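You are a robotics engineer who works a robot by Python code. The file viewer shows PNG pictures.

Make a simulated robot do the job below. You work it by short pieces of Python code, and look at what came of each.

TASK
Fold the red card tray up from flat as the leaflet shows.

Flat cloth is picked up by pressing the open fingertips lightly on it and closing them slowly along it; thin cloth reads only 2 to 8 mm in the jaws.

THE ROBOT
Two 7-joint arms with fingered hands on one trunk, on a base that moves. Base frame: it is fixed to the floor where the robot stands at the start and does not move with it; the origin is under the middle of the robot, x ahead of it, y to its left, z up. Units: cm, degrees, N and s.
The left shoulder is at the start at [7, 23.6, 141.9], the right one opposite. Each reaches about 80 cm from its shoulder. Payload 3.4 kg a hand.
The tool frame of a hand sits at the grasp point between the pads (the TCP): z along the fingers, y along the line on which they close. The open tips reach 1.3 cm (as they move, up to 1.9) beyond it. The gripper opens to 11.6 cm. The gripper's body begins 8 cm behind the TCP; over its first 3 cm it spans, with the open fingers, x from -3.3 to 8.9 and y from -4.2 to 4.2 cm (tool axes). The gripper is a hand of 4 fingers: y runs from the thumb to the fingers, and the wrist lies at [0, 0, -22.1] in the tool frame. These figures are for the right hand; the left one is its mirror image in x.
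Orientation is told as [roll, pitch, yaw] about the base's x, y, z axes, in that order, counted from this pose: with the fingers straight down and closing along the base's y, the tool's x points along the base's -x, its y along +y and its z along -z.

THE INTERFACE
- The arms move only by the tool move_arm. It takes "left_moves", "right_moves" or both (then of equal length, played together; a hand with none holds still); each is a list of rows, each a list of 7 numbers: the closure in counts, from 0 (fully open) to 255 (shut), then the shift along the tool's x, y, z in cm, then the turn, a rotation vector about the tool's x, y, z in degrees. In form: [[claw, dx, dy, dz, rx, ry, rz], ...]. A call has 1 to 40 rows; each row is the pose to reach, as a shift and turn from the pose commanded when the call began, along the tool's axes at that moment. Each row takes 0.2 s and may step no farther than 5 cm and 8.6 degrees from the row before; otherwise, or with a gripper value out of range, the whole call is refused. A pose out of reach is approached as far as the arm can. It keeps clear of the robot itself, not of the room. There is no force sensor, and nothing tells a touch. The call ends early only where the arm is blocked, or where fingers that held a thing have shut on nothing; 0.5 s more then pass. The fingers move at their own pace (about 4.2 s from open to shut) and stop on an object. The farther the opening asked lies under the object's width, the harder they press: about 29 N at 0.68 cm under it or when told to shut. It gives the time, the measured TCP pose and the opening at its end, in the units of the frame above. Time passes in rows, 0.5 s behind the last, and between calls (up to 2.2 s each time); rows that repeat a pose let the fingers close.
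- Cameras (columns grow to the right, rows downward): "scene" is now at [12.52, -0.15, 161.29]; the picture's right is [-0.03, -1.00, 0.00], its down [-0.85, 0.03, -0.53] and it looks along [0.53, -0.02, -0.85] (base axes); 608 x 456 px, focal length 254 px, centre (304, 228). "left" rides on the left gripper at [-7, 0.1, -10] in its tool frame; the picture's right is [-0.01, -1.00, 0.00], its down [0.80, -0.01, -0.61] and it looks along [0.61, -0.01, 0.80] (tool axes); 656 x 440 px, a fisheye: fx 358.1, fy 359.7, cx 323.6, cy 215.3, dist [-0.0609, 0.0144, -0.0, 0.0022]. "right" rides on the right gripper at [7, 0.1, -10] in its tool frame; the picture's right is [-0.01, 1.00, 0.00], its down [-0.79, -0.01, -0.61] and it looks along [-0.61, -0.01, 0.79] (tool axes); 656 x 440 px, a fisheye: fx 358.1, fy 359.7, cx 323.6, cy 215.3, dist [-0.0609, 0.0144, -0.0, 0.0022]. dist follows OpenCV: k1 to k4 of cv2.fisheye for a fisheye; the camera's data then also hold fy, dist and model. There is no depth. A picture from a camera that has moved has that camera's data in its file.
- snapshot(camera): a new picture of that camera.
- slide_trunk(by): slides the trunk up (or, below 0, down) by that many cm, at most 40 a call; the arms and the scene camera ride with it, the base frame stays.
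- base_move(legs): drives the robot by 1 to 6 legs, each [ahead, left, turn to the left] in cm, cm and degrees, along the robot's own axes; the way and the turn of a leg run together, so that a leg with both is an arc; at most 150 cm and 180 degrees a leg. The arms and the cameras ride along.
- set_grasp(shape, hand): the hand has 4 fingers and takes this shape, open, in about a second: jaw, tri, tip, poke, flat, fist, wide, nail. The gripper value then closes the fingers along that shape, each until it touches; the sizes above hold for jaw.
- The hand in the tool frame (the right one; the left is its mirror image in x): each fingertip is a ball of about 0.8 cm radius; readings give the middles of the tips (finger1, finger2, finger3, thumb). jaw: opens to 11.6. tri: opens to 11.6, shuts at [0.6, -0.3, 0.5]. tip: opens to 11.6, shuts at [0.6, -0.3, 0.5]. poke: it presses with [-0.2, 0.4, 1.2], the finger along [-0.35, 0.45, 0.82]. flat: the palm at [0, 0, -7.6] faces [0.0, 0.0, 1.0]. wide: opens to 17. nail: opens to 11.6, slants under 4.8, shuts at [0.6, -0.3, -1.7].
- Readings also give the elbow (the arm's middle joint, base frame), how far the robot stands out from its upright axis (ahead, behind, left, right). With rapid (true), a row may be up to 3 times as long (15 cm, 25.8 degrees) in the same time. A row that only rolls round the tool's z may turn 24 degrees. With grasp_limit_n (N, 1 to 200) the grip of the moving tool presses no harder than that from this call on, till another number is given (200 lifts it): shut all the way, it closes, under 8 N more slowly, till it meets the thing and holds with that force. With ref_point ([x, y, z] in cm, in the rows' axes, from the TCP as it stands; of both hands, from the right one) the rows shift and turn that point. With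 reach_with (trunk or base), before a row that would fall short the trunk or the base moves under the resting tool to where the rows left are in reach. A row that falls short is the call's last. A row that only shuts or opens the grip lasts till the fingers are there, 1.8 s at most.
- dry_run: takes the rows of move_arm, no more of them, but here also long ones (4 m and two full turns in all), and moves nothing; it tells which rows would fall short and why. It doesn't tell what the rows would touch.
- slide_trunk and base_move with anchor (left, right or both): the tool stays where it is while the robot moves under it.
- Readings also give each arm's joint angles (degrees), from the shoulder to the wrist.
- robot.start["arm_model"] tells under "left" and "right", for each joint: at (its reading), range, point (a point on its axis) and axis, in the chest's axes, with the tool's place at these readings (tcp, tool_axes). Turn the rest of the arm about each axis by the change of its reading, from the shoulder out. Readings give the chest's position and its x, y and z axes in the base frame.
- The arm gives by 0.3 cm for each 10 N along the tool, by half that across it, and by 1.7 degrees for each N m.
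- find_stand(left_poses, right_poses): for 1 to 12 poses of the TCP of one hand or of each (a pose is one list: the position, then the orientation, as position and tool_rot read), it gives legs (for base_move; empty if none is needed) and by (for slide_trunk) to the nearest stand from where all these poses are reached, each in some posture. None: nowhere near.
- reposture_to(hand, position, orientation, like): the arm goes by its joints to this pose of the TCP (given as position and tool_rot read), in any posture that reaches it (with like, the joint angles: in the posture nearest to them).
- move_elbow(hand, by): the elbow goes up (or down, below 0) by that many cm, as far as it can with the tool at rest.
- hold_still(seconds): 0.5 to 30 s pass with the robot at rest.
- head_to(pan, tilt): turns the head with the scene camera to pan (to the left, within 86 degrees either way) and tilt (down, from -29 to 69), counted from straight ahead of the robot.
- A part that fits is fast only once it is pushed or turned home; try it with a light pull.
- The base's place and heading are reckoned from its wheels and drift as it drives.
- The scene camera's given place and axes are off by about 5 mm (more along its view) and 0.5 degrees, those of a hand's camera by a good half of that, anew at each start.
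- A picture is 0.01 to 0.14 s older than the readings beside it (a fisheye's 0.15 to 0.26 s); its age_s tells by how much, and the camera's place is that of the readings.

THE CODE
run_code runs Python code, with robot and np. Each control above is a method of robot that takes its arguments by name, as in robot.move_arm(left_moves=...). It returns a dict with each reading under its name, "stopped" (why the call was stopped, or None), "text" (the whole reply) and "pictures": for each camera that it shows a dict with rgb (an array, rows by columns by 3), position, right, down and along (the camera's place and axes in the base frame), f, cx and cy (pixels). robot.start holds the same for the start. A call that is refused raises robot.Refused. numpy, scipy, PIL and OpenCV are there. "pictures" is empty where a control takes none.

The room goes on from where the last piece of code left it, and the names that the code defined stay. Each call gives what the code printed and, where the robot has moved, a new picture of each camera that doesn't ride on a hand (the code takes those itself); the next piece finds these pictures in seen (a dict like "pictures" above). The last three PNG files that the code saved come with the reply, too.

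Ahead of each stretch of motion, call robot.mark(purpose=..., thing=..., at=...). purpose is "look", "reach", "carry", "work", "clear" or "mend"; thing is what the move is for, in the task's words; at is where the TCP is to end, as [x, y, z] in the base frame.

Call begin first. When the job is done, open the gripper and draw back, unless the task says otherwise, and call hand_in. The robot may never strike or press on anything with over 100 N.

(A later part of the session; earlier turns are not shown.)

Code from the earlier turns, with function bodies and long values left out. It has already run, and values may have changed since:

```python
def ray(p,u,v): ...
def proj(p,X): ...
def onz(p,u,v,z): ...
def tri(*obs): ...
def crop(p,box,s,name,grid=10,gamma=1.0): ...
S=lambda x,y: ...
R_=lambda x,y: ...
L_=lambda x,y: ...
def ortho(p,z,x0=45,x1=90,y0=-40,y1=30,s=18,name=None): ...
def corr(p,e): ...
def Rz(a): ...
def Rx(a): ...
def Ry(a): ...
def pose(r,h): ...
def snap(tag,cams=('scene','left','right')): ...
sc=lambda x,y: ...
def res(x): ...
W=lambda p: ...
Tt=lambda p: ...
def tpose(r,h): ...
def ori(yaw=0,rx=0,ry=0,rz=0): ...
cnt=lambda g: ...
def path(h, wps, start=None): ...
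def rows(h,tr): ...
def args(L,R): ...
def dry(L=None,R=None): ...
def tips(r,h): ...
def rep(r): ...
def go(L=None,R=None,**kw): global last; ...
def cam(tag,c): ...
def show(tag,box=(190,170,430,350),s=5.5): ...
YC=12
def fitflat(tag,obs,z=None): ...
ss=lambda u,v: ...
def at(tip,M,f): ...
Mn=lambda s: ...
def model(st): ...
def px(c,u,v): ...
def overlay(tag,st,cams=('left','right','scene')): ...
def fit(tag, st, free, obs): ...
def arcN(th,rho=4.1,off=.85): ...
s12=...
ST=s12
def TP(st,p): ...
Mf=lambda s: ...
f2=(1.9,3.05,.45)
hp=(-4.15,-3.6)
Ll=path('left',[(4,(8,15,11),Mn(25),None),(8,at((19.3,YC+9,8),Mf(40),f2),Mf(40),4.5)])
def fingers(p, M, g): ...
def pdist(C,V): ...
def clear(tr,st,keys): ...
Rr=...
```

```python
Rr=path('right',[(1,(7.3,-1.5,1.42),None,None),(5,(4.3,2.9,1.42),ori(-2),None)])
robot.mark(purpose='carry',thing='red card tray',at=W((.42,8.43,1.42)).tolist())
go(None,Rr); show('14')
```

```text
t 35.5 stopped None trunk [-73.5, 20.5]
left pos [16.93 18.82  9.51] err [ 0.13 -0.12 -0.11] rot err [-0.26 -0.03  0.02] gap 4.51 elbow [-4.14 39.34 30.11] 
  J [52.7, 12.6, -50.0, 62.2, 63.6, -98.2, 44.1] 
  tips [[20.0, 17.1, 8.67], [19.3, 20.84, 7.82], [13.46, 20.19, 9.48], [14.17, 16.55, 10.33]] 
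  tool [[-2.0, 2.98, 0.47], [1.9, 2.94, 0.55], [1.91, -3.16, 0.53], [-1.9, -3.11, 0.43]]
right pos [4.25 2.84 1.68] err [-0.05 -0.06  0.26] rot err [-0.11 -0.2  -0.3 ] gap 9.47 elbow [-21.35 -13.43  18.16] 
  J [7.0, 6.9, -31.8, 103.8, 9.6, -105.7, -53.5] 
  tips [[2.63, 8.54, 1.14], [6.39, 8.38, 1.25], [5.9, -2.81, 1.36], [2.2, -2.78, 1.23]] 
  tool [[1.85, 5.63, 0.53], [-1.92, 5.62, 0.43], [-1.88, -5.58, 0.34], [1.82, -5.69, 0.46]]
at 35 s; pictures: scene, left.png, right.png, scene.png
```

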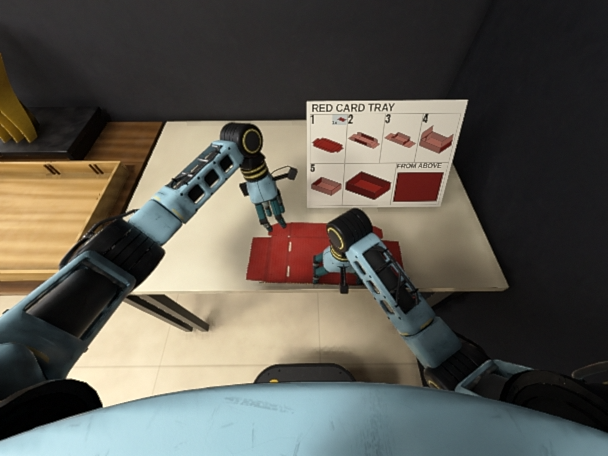

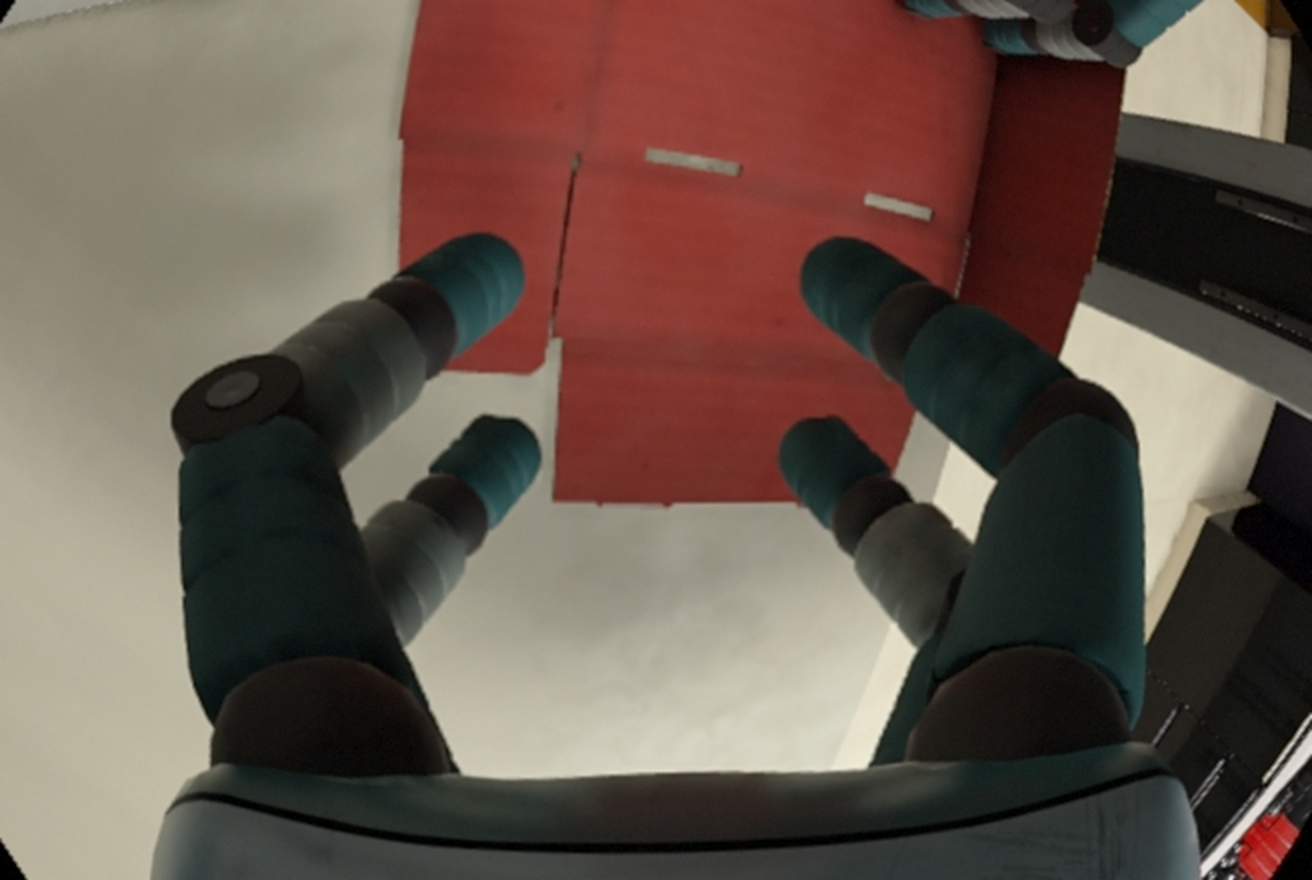

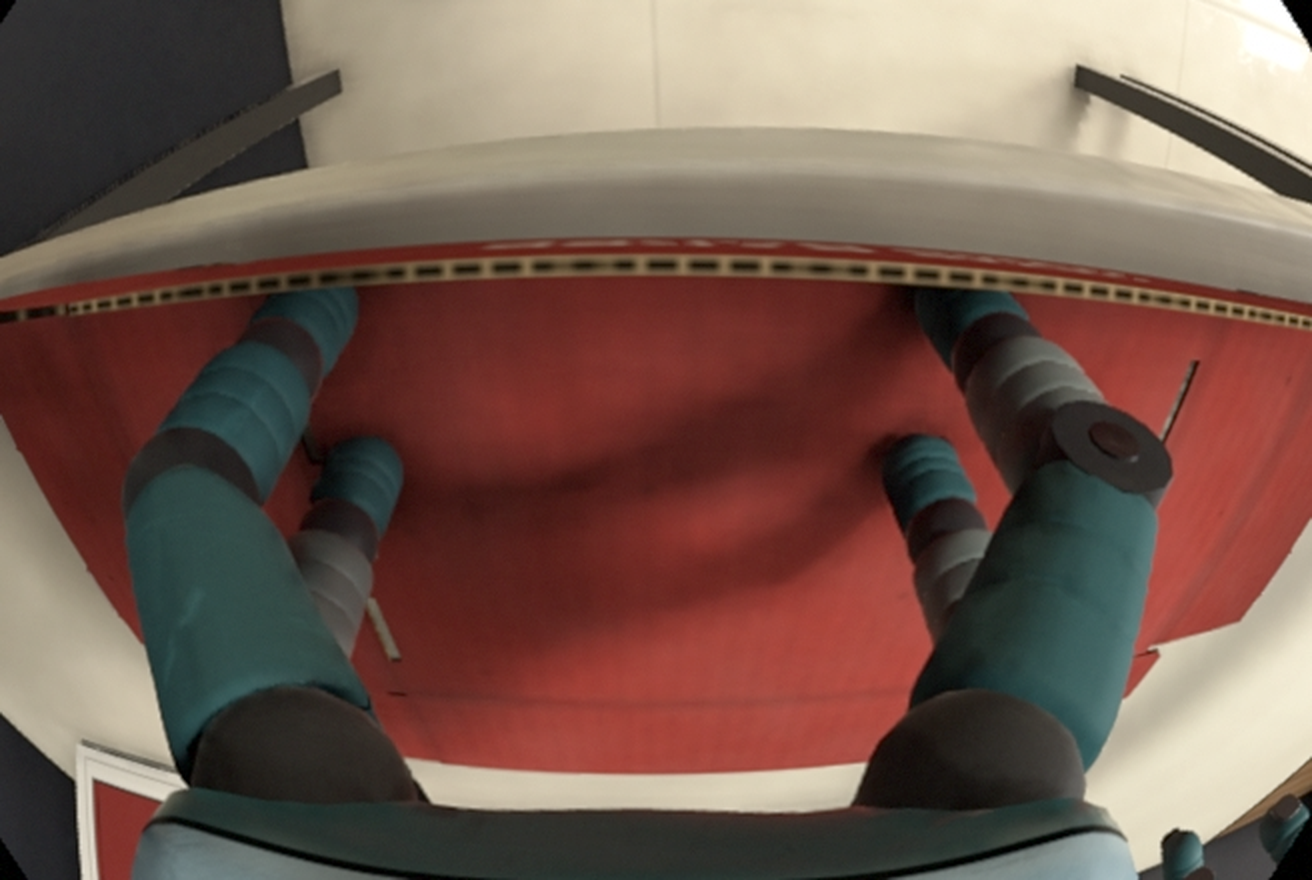

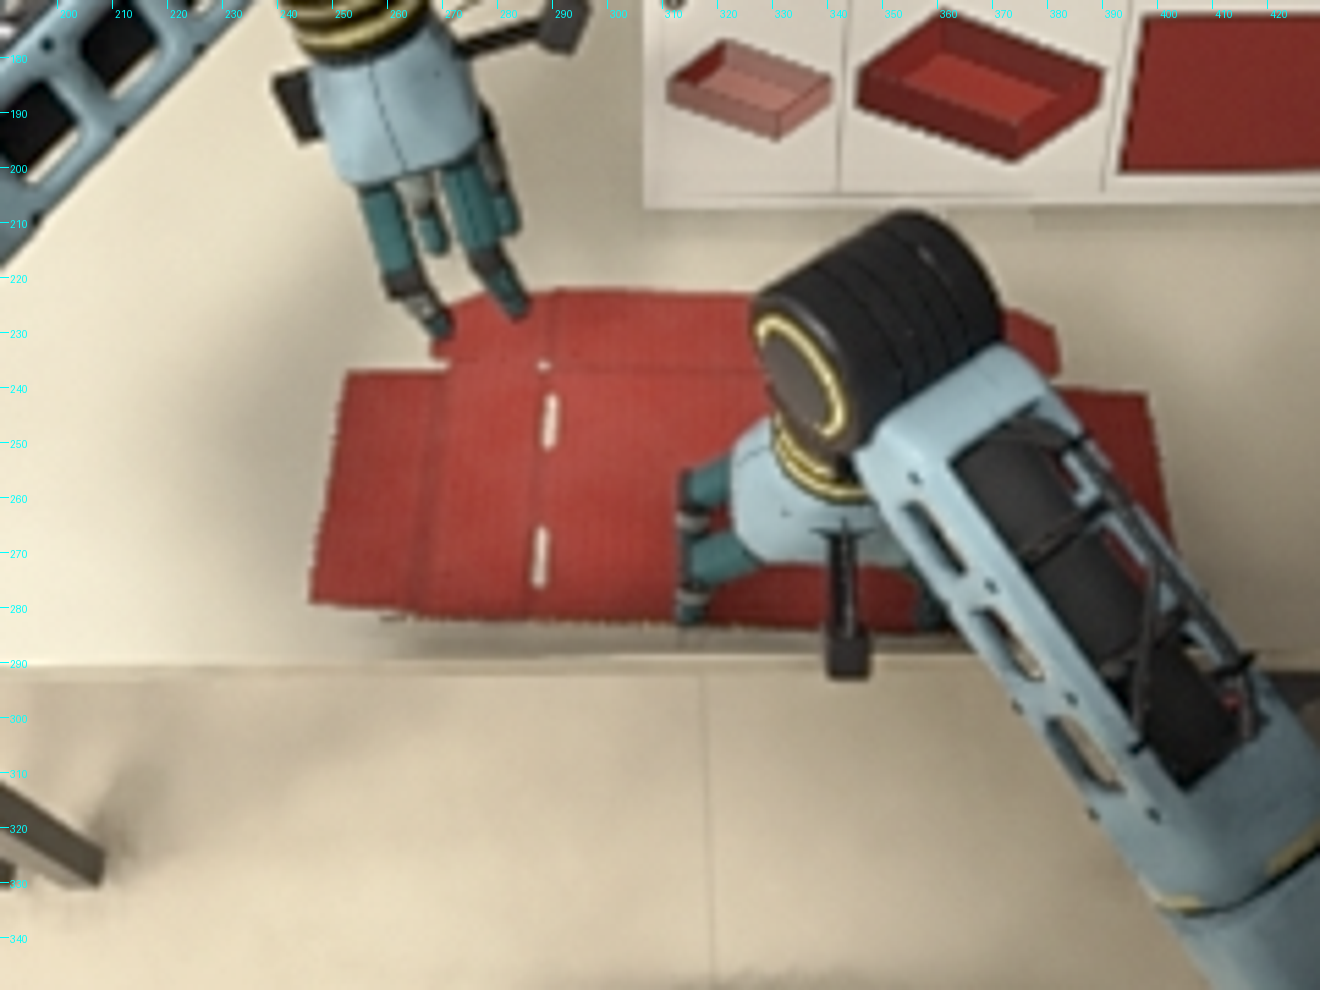

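```python
Rr=path('right',[(8,(.55,8.5,1.42),ori(0),None)])
robot.mark(purpose='carry',thing='red card tray',at=W(Rr[-1][0]).tolist())
go(None,Rr); show('15')
print([onz(cam('14','right'),u/2-.5,v/2-.5,.2)[:2] for u,v in [(300,208),(700,172),(1100,201)]],[onz(cam('13','right'),u/2-.5,v/2-.5,.2)[:2] for u,v in [(100,122),(400,27),(1100,42)]])
```

```text
t 37.4 stopped None trunk [-73.5, 20.5]
left pos [16.93 18.83  9.51] err [ 0.12 -0.11 -0.11] rot err [-0.26 -0.03  0.02] gap 4.51 elbow [-4.14 39.34 30.11] 
  J [52.7, 12.6, -50.0, 62.1, 63.6, -98.2, 44.0] 
  tips [[20.0, 17.11, 8.67], [19.29, 20.85, 7.82], [13.46, 20.2, 9.48], [14.17, 16.56, 10.33]] 
  tool [[-2.0, 2.98, 0.47], [1.9, 2.94, 0.55], [1.91, -3.16, 0.53], [-1.9, -3.11, 0.43]]
right pos [0.58 8.41 1.57] err [ 0.03 -0.09  0.15] rot err [-0.1 -0.2 -0.3] gap 9.49 elbow [-22.28 -11.21  17.92] 
  J [4.9, 2.5, -39.7, 104.3, 5.1, -106.2, -48.3] 
  tips [[-1.24, 14.05, 1.03], [2.47, 13.99, 1.08], [2.43, 2.82, 1.25], [-1.38, 2.88, 1.13]] 
  tool [[1.85, 5.63, 0.53], [-1.86, 5.59, 0.49], [-1.88, -5.58, 0.34], [1.93, -5.54, 0.44]]
[array([ 0.36, -2.97]), array([0.43, 4.09]), array([ 0.54, 11.85])] [array([  0.53, -11.77]), array([ 0.6 , -5.05]), array([0.81, 6.73])]
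at 38 s; pictures: scene, left.png, right.png, scene.png
```

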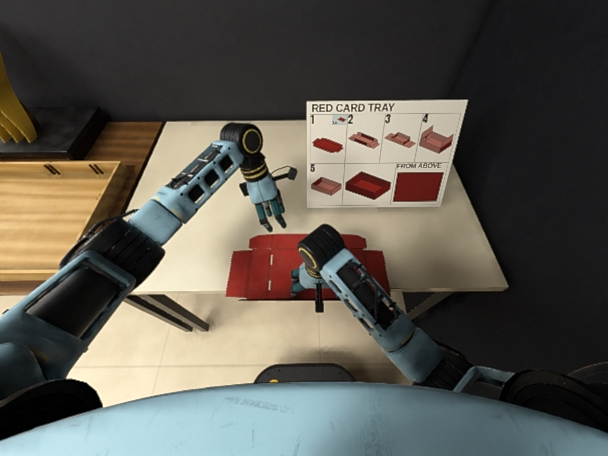

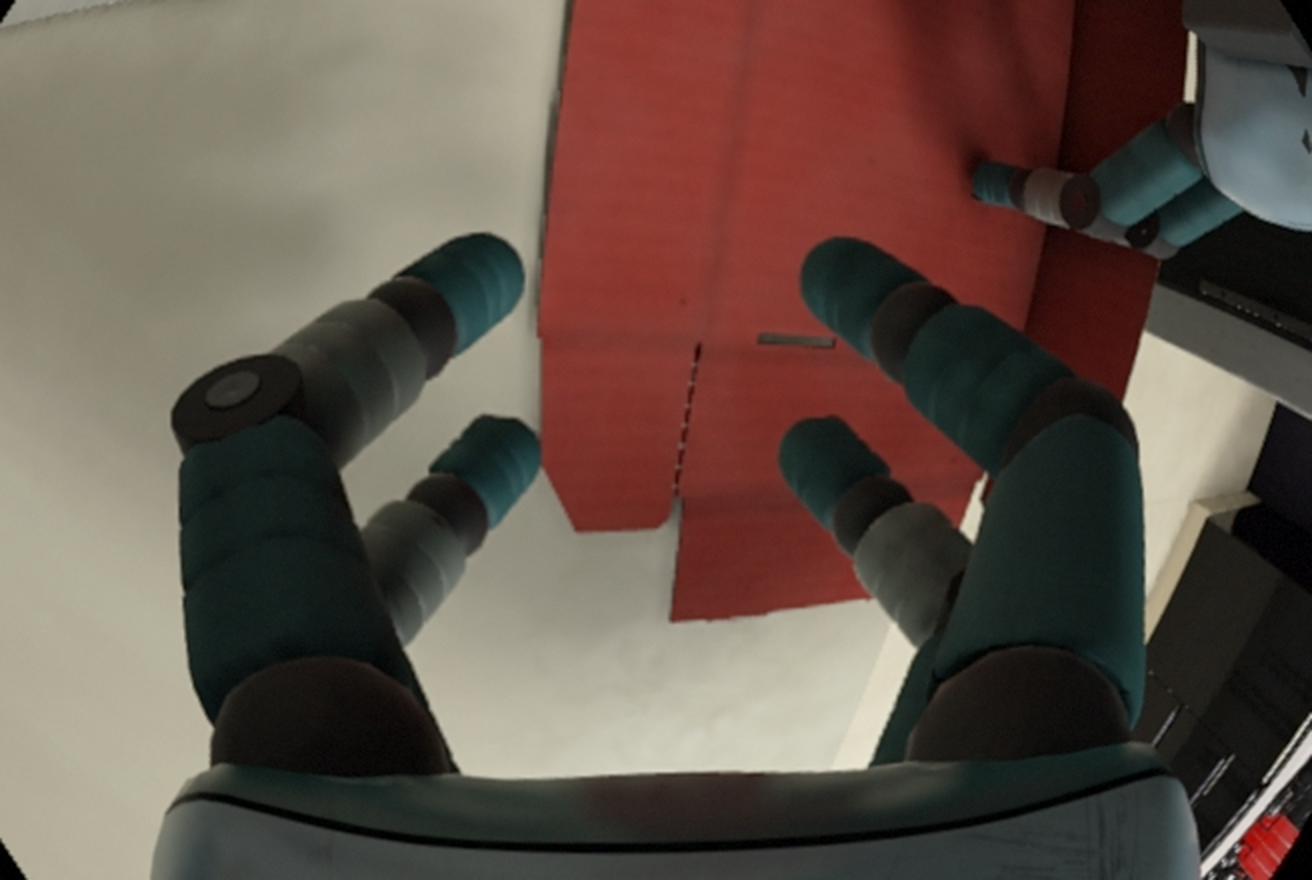

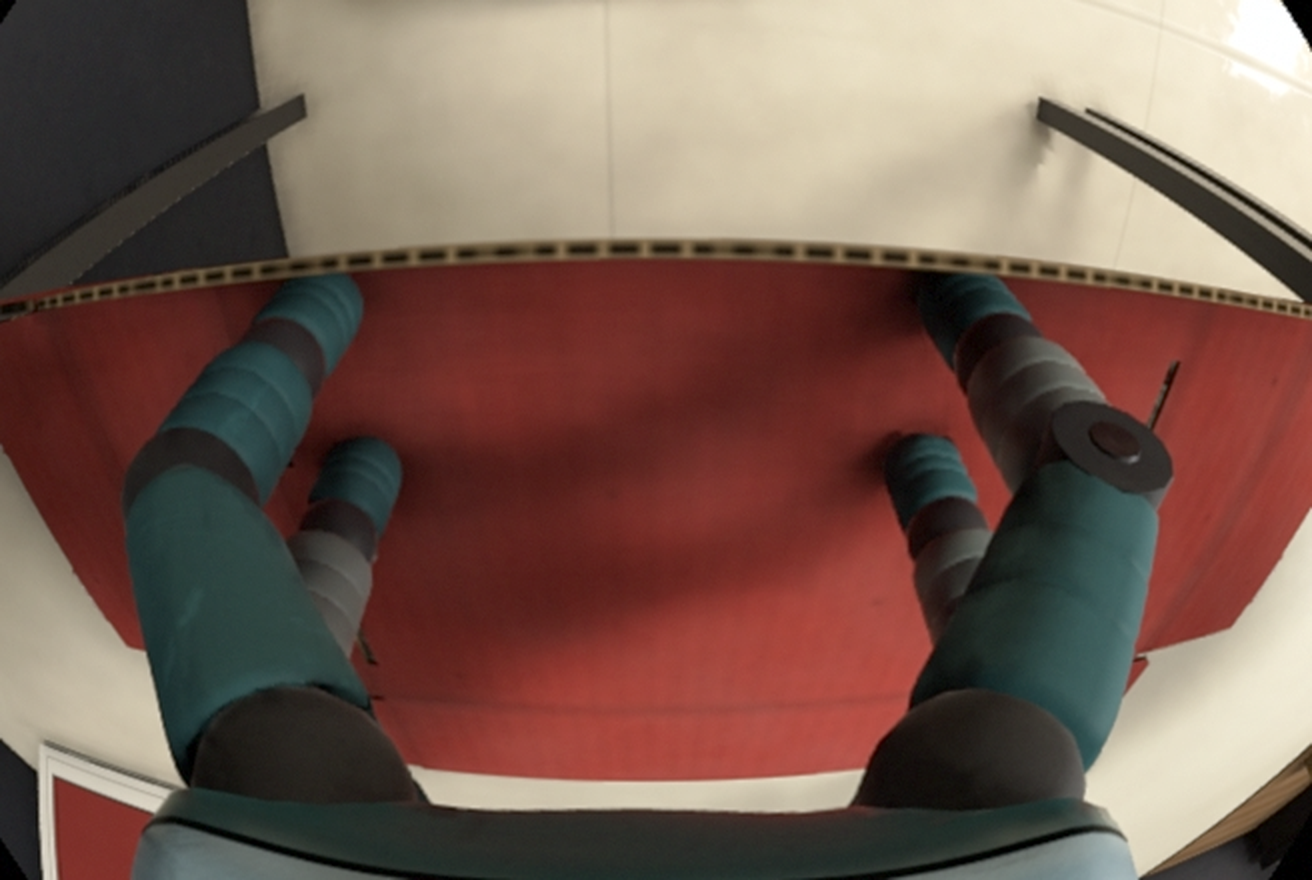

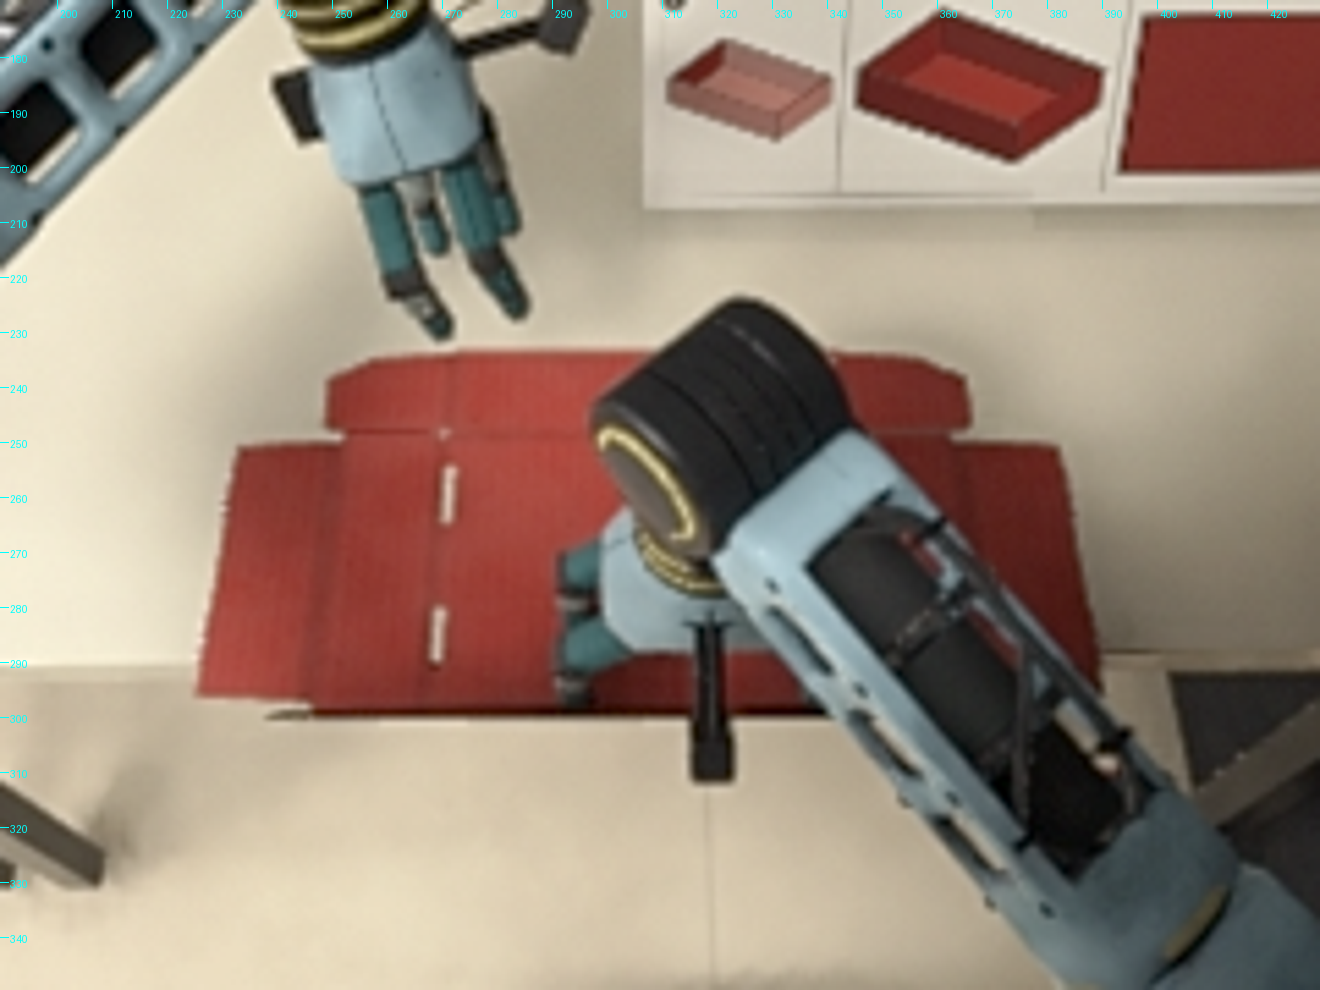

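```python
ST=fit('15',dict(ST,x=5,y=11,yaw=0),['x','y','yaw','z','tilt'],[('left','sFL',1,2,758,339,'m'),('left','sFL',0,3,835,343,'m'),('left','F',1,None,538,337),('left','FL',3,None,577,533),('left','iL',1,None,670,622),('right','iL',1,None,1232,628),('right','sNL',1,2,1176,363,'m'),('right','sFR',1,2,374,663,'m'),('right','iR',1,None,128,646),('scene','iL',1,None,237,448),('scene','iL',2,None,196,696),('scene','iR',1,None,1059,447),('scene','sNL',1,2,436,663,'m'),('scene','sFL',1,2,451,466,'m')])
```

```text
{'x': 5.2, 'y': 10.54, 'yaw': -0.64, 'z': 0.33, 'tilt': 0.27} rms 0.64
at 38 s; pictures: none, as the robot has not moved
```

```python
PV=np.array([.52,8.5,.2])
def rock(phi,z=1.3): return PV+Ry(-phi)@(np.array([.55,8.5,z])-PV),Ry(-phi)@ori(0)
Yl=ST['y']+9.4
Rr=path('right',[(1,*rock(1),None),(3,*rock(7),None),(3,*rock(13),None)])
Ll=path('left',[(7,at((19.0,Yl,6.0),Mf(40),f2),None,None),(4,at((18.4,Yl,2.3),Mf(40),f2),None,None)])
clear(Ll,dict(ST,tilt=13,x=5.08,z=1.38),['F','FL','base'])
robot.mark(purpose='reach',thing='far long wall of the red card tray',at=W(Ll[-1][0]).tolist())
go(Ll,Rr); show('16')
```

```text
F [3.5, 3.4, 3.2, 2.9, 2.5, 2.2, 1.8, 1.2, 0.8, 0.5, -0.0]
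FL [3.6, 3.5, 3.3, 3.0, 2.7, 2.4, 2.0, 1.5, 1.1, 1.2, 0.9]
base [5.9, 5.7, 5.5, 5.1, 4.8, 4.3, 3.9, 3.1, 1.8, 0.7, 0.2]
t 41.1 stopped None trunk [-73.5, 20.5]
left pos [16.03 17.7   3.87] err [ 0.12 -0.18 -0.05] rot err [-0.25 -0.12  0.04] gap 4.51 elbow [-5.61 37.66 28.7 ] 
  J [49.1, 9.5, -52.1, 55.6, 60.6, -91.0, 40.6] 
  tips [[19.1, 15.98, 3.04], [18.4, 19.72, 2.18], [12.81, 19.11, 3.79], [13.27, 15.42, 4.69]] 
  tool [[-2.0, 2.98, 0.47], [1.9, 2.94, 0.55], [1.91, -2.91, 0.5], [-1.9, -3.11, 0.43]]
right pos [0.24 8.48 1.54] err [-0.06 -0.02  0.26] rot err [ 0.1   0.1  -0.18] gap 9.59 elbow [-25.38 -13.54  17.74] 
  J [-1.1, 7.5, -45.3, 112.0, -4.9, -96.8, -44.4] 
  tips [[-1.42, 14.11, 0.62], [2.2, 14.04, 1.64], [2.14, 2.82, 1.51], [-1.59, 2.9, 0.57]] 
  tool [[1.85, 5.63, 0.53], [-1.91, 5.57, 0.35], [-1.86, -5.65, 0.45], [1.99, -5.58, 0.53]]
at 41 s; pictures: scene, left.png, right.png, scene.png
```

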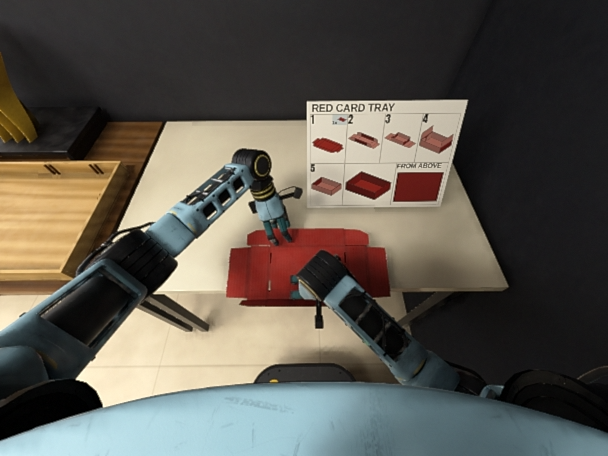

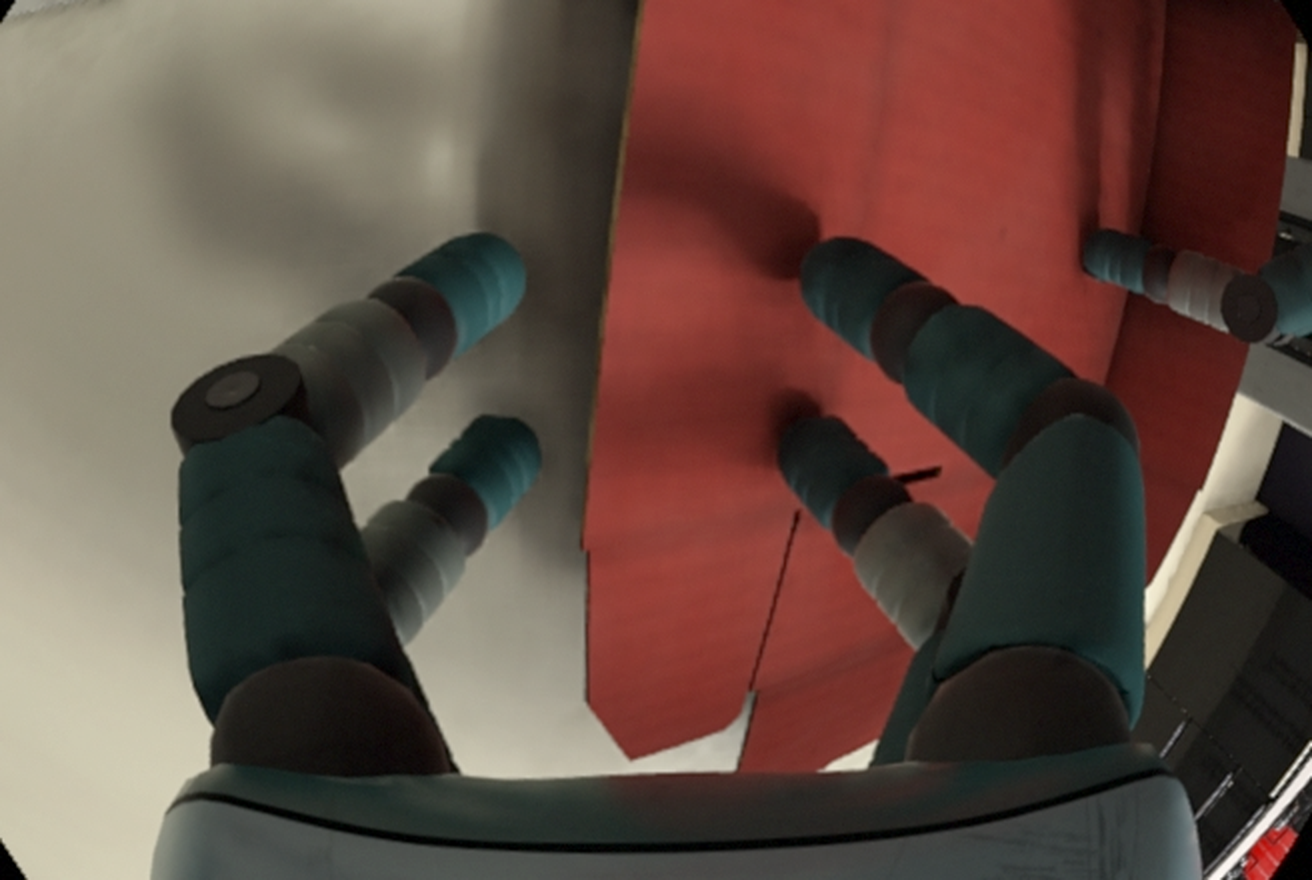

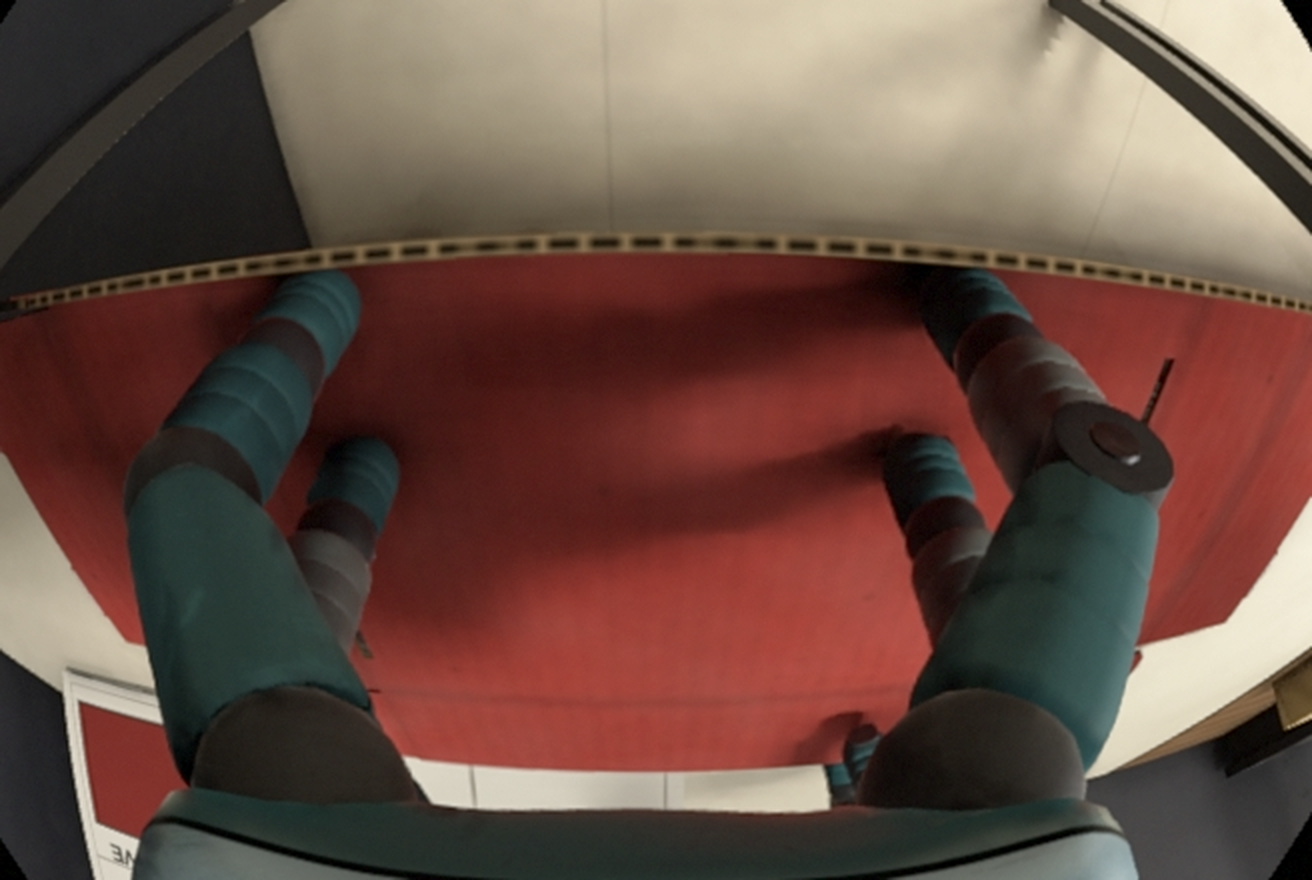

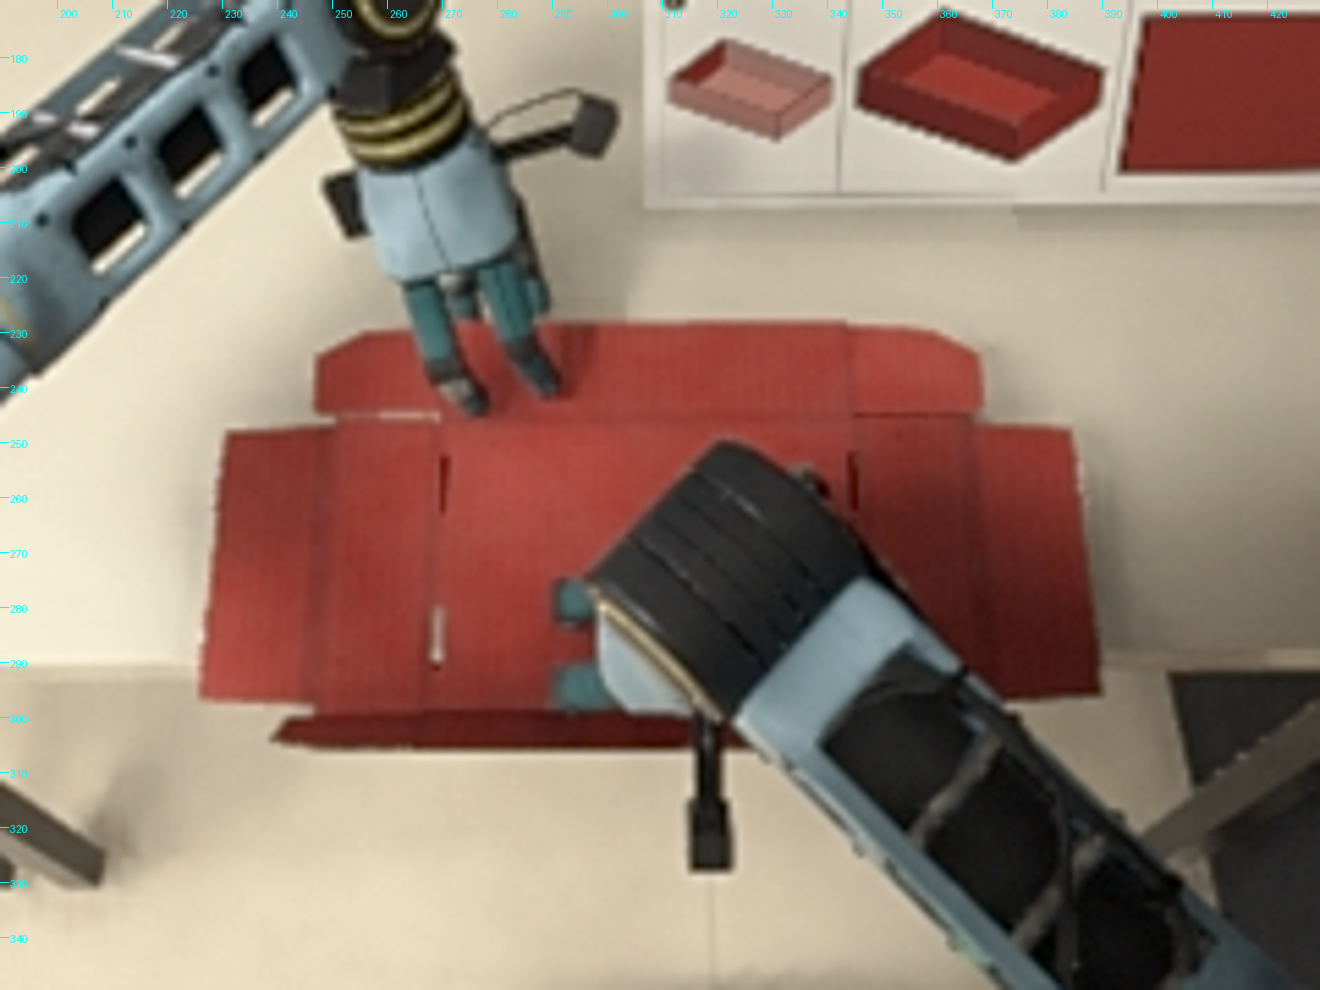

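```python
XF=12.5
def arcF(th,rho=4.15,off=.85):
    t=np.radians(th); return (XF+rho*np.cos(t)+off*np.sin(t),Yl,.33+rho*np.sin(t)-off*np.cos(t))
def wf(n,tip,s,rz=0): M=Rz(rz)@Mf(s); return (n,at(tip,M,f2),M,None)
Ll=path('left',[wf(3,(16.9,Yl,2.25),44),wf(3,(16.55,Yl,2.25),44),wf(3,arcF(42),44),wf(3,arcF(68),42,-3)])
Rr=path('right',[(3,None,None,None),(3,*rock(6),None),(3,*rock(-1.2,1.15),None)])
robot.mark(purpose='work',thing='far long wall of the red card tray',at=W(at(arcF(155),Mf(40),f2)).tolist())
go(Ll,Rr); show('17')
```

```text
t 44.1 stopped None trunk [-73.5, 20.5]
left pos [12.39 17.9   5.55] err [ 0.09 -0.11 -0.02] rot err [-0.11 -0.    0.03] gap 4.5 elbow [-6.79 40.4  27.99] 
  J [46.4, 14.7, -53.5, 68.1, 64.0, -95.9, 45.1] 
  tips [[15.34, 16.02, 4.6], [14.8, 19.8, 3.78], [9.25, 19.47, 5.6], [9.55, 15.77, 6.46]] 
  tool [[-2.0, 2.98, 0.47], [1.9, 2.94, 0.55], [1.91, -2.91, 0.5], [-1.9, -3.11, 0.43]]
right pos [0.46 8.58 1.76] err [-0.11  0.08  0.61] rot err [ 0.  -0.7  0.2] gap 9.61 elbow [-22.32 -10.99  17.82] 
  J [5.1, 1.8, -39.3, 103.8, 5.1, -106.9, -49.1] 
  tips [[-1.41, 14.2, 1.25], [2.32, 14.19, 1.31], [2.44, 2.9, 1.31], [-1.52, 2.99, 1.25]] 
  tool [[1.85, 5.63, 0.53], [-1.88, 5.61, 0.44], [-1.96, -5.68, 0.43], [1.99, -5.58, 0.53]]
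at 44 s; pictures: scene, left.png, right.png, scene.png
```

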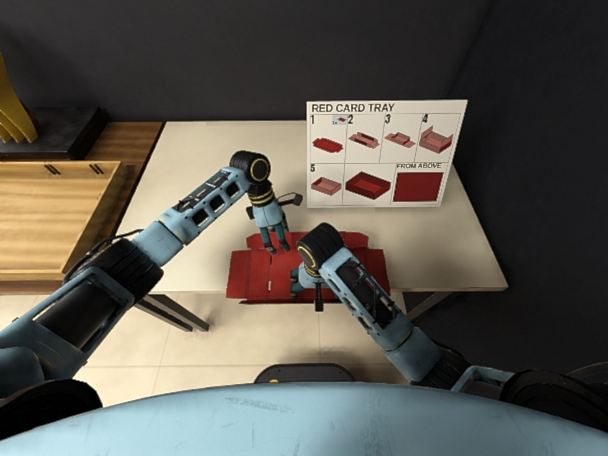

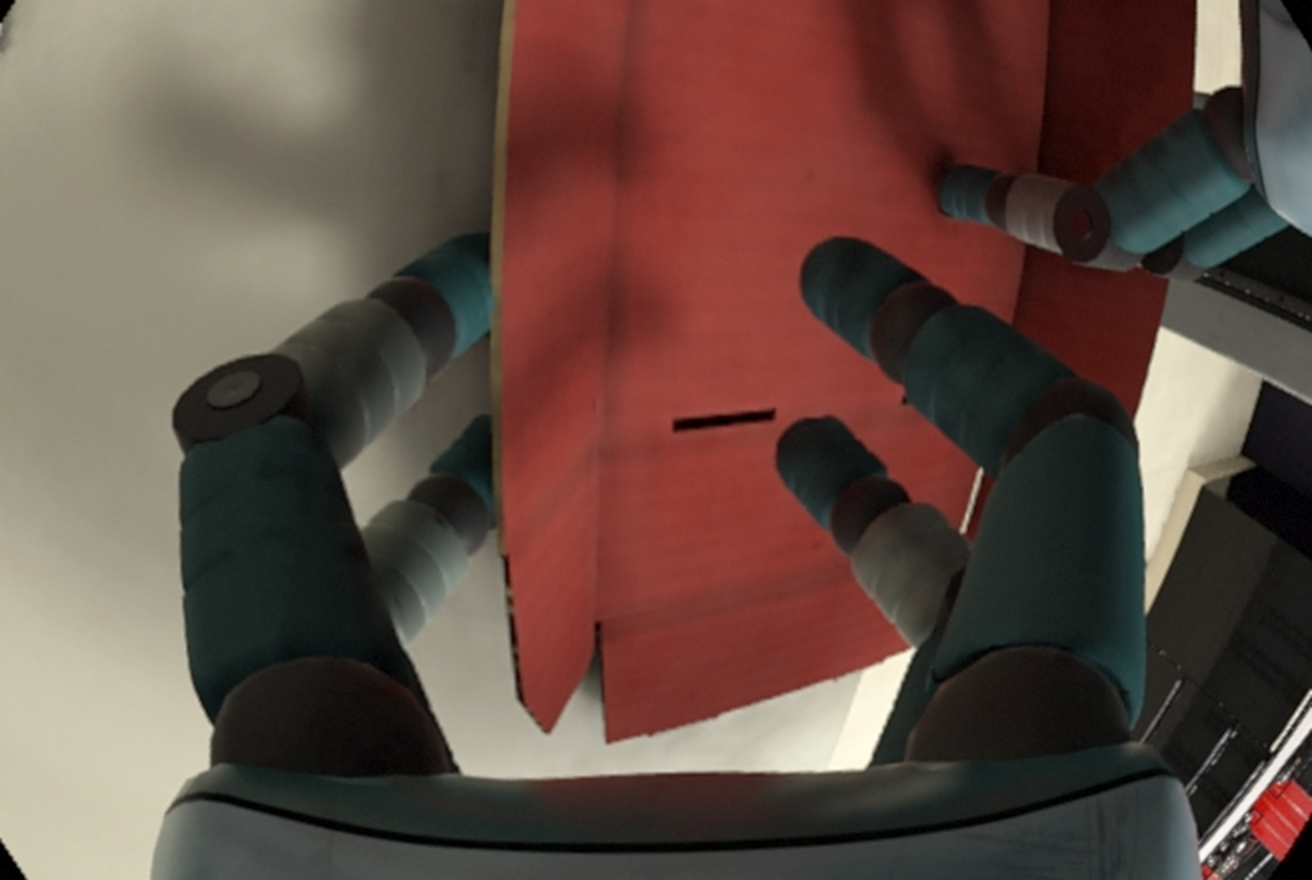

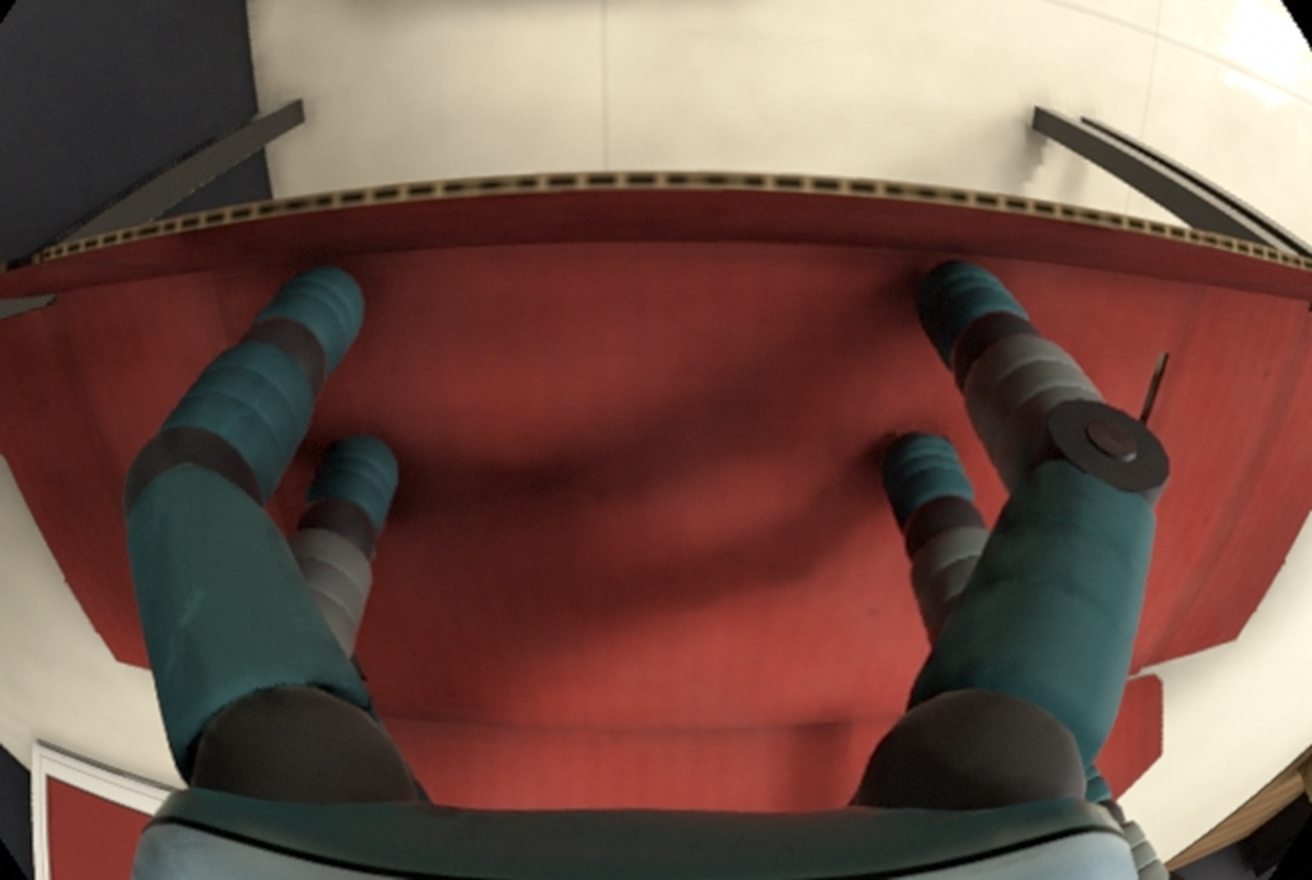

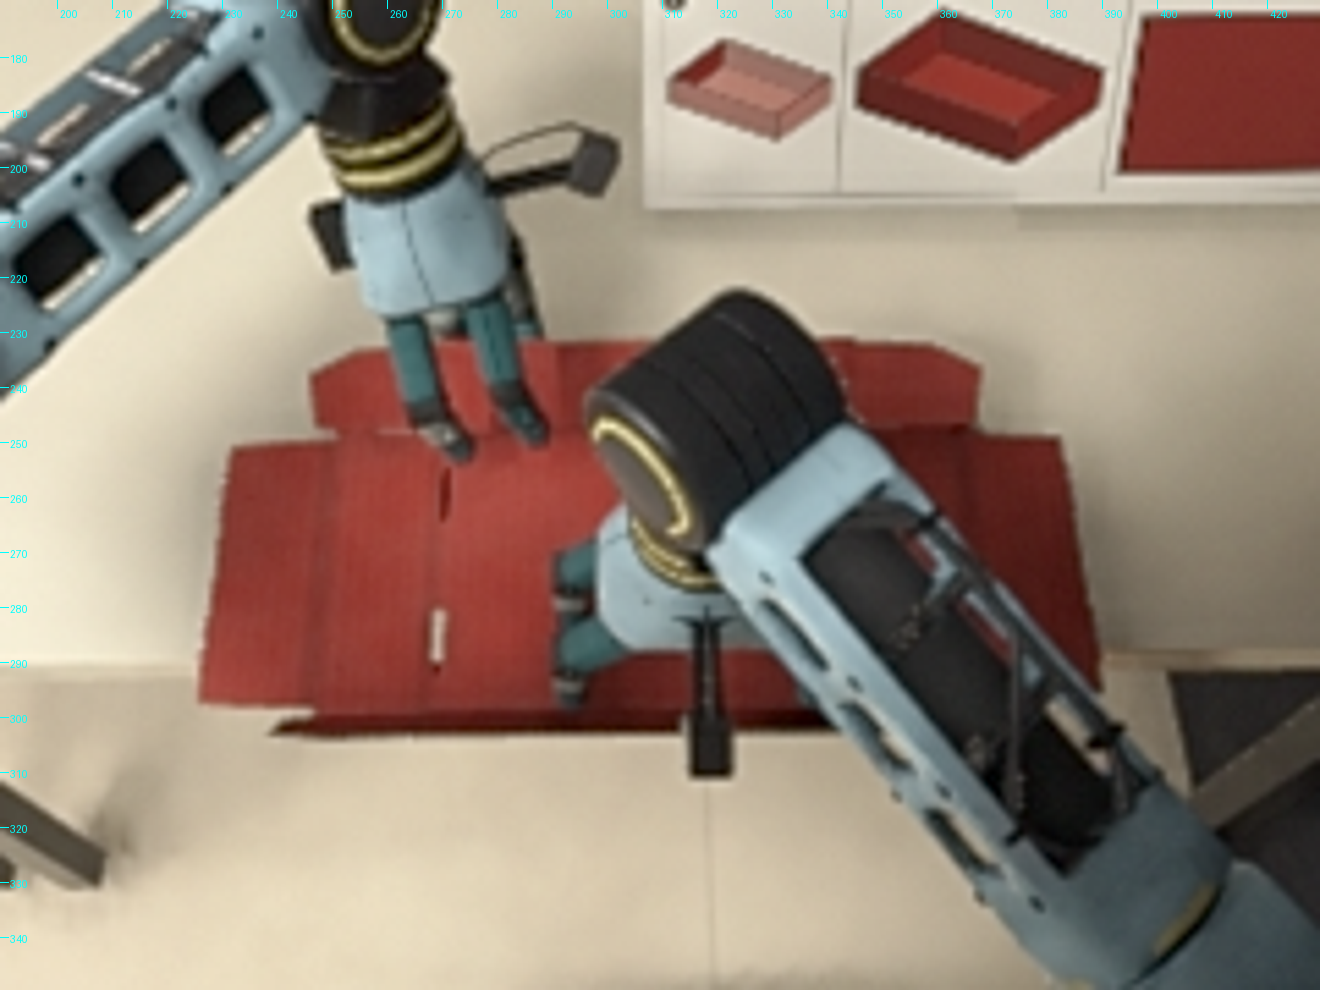

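```python
s17=fit('17',dict(ST,F=60),['x','y','yaw','z','tilt','F','N'],[('left','sFL',1,2,673,426,'m'),('left','sFL',0,3,775,414,'m'),('left','F',1,None,507,554),('left','FL',3,None,549,733),('left','iL',1,None,607,743),('right','iL',1,None,1237,638),('right','sNL',1,2,1165,353,'m'),('right','iR',1,None,118,660),('right','N',1,2,660,184),('right','N',1,2,1100,222),('scene','iL',1,None,232,449),('scene','iL',2,None,199,703),('scene','iR',1,None,1060,437)])
XF=12.2
Ll=path('left',[wf(3,arcF(95,3.9),41,-6),wf(2,arcF(118,3.95),40,-9),wf(2,arcF(140,4.0),40,-11),wf(2,arcF(160,4.0),40,-12),(3,None,None,None)])
Rr=path('right',[(3,*rock(-2.2,1.15),None)])
dry(Ll,Rr)
go(Ll,Rr); show('18')
```

```text
{'x': 5.08, 'y': 10.53, 'yaw': 0.08, 'z': 0.61, 'tilt': 4.38, 'F': 52.18, 'N': 67.64} rms 0.5
DRY every row is in reach
left fingertips at the last pose, as now bent (base frame): [[65.6, 14.6, 81.0], [66.4, 18.2, 80.2], [60.9, 19.8, 81.8], [60.0, 16.2, 82.7]]
right fingertips at the last pose, as now bent (base frame): [[55.6, 14.3, 78.6], [59.3, 13.6, 78.4], [57.2, 2.5, 78.4], [53.5, 3.3, 78.6]]
t 46.8 stopped None trunk [-73.5, 20.5]
left pos [ 6.15 18.44  4.58] err [ 0.29 -0.    0.46] rot err [ 0.08 -1.36 -0.1 ] gap 4.55 elbow [-9.8  43.63 25.46] 
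  J [38.4, 22.4, -56.1, 87.7, 61.4, -96.1, 46.0] 
  tips [[8.82, 16.12, 3.79], [9.12, 20.03, 3.15], [3.3, 20.49, 4.45], [2.96, 16.79, 5.31]] 
  tool [[-2.0, 2.98, 0.47], [1.97, 3.07, 0.3], [1.91, -2.91, 0.5], [-1.9, -3.11, 0.43]]
right pos [0.42 8.49 1.71] err [-0.16 -0.01  0.56] rot err [-0.2  -0.5   0.41] gap 9.66 elbow [-21.91 -10.63  18.05] 
  J [5.8, 1.3, -38.9, 102.5, 5.8, -107.5, -49.6] 
  tips [[-1.48, 14.11, 1.22], [2.16, 14.16, 1.17], [2.31, 2.84, 1.14], [-1.54, 2.89, 1.26]] 
  tool [[1.85, 5.63, 0.53], [-1.79, 5.66, 0.47], [-1.86, -5.66, 0.54], [1.99, -5.58, 0.53]]
at 47 s; pictures: scene, left.png, right.png, scene.png
```

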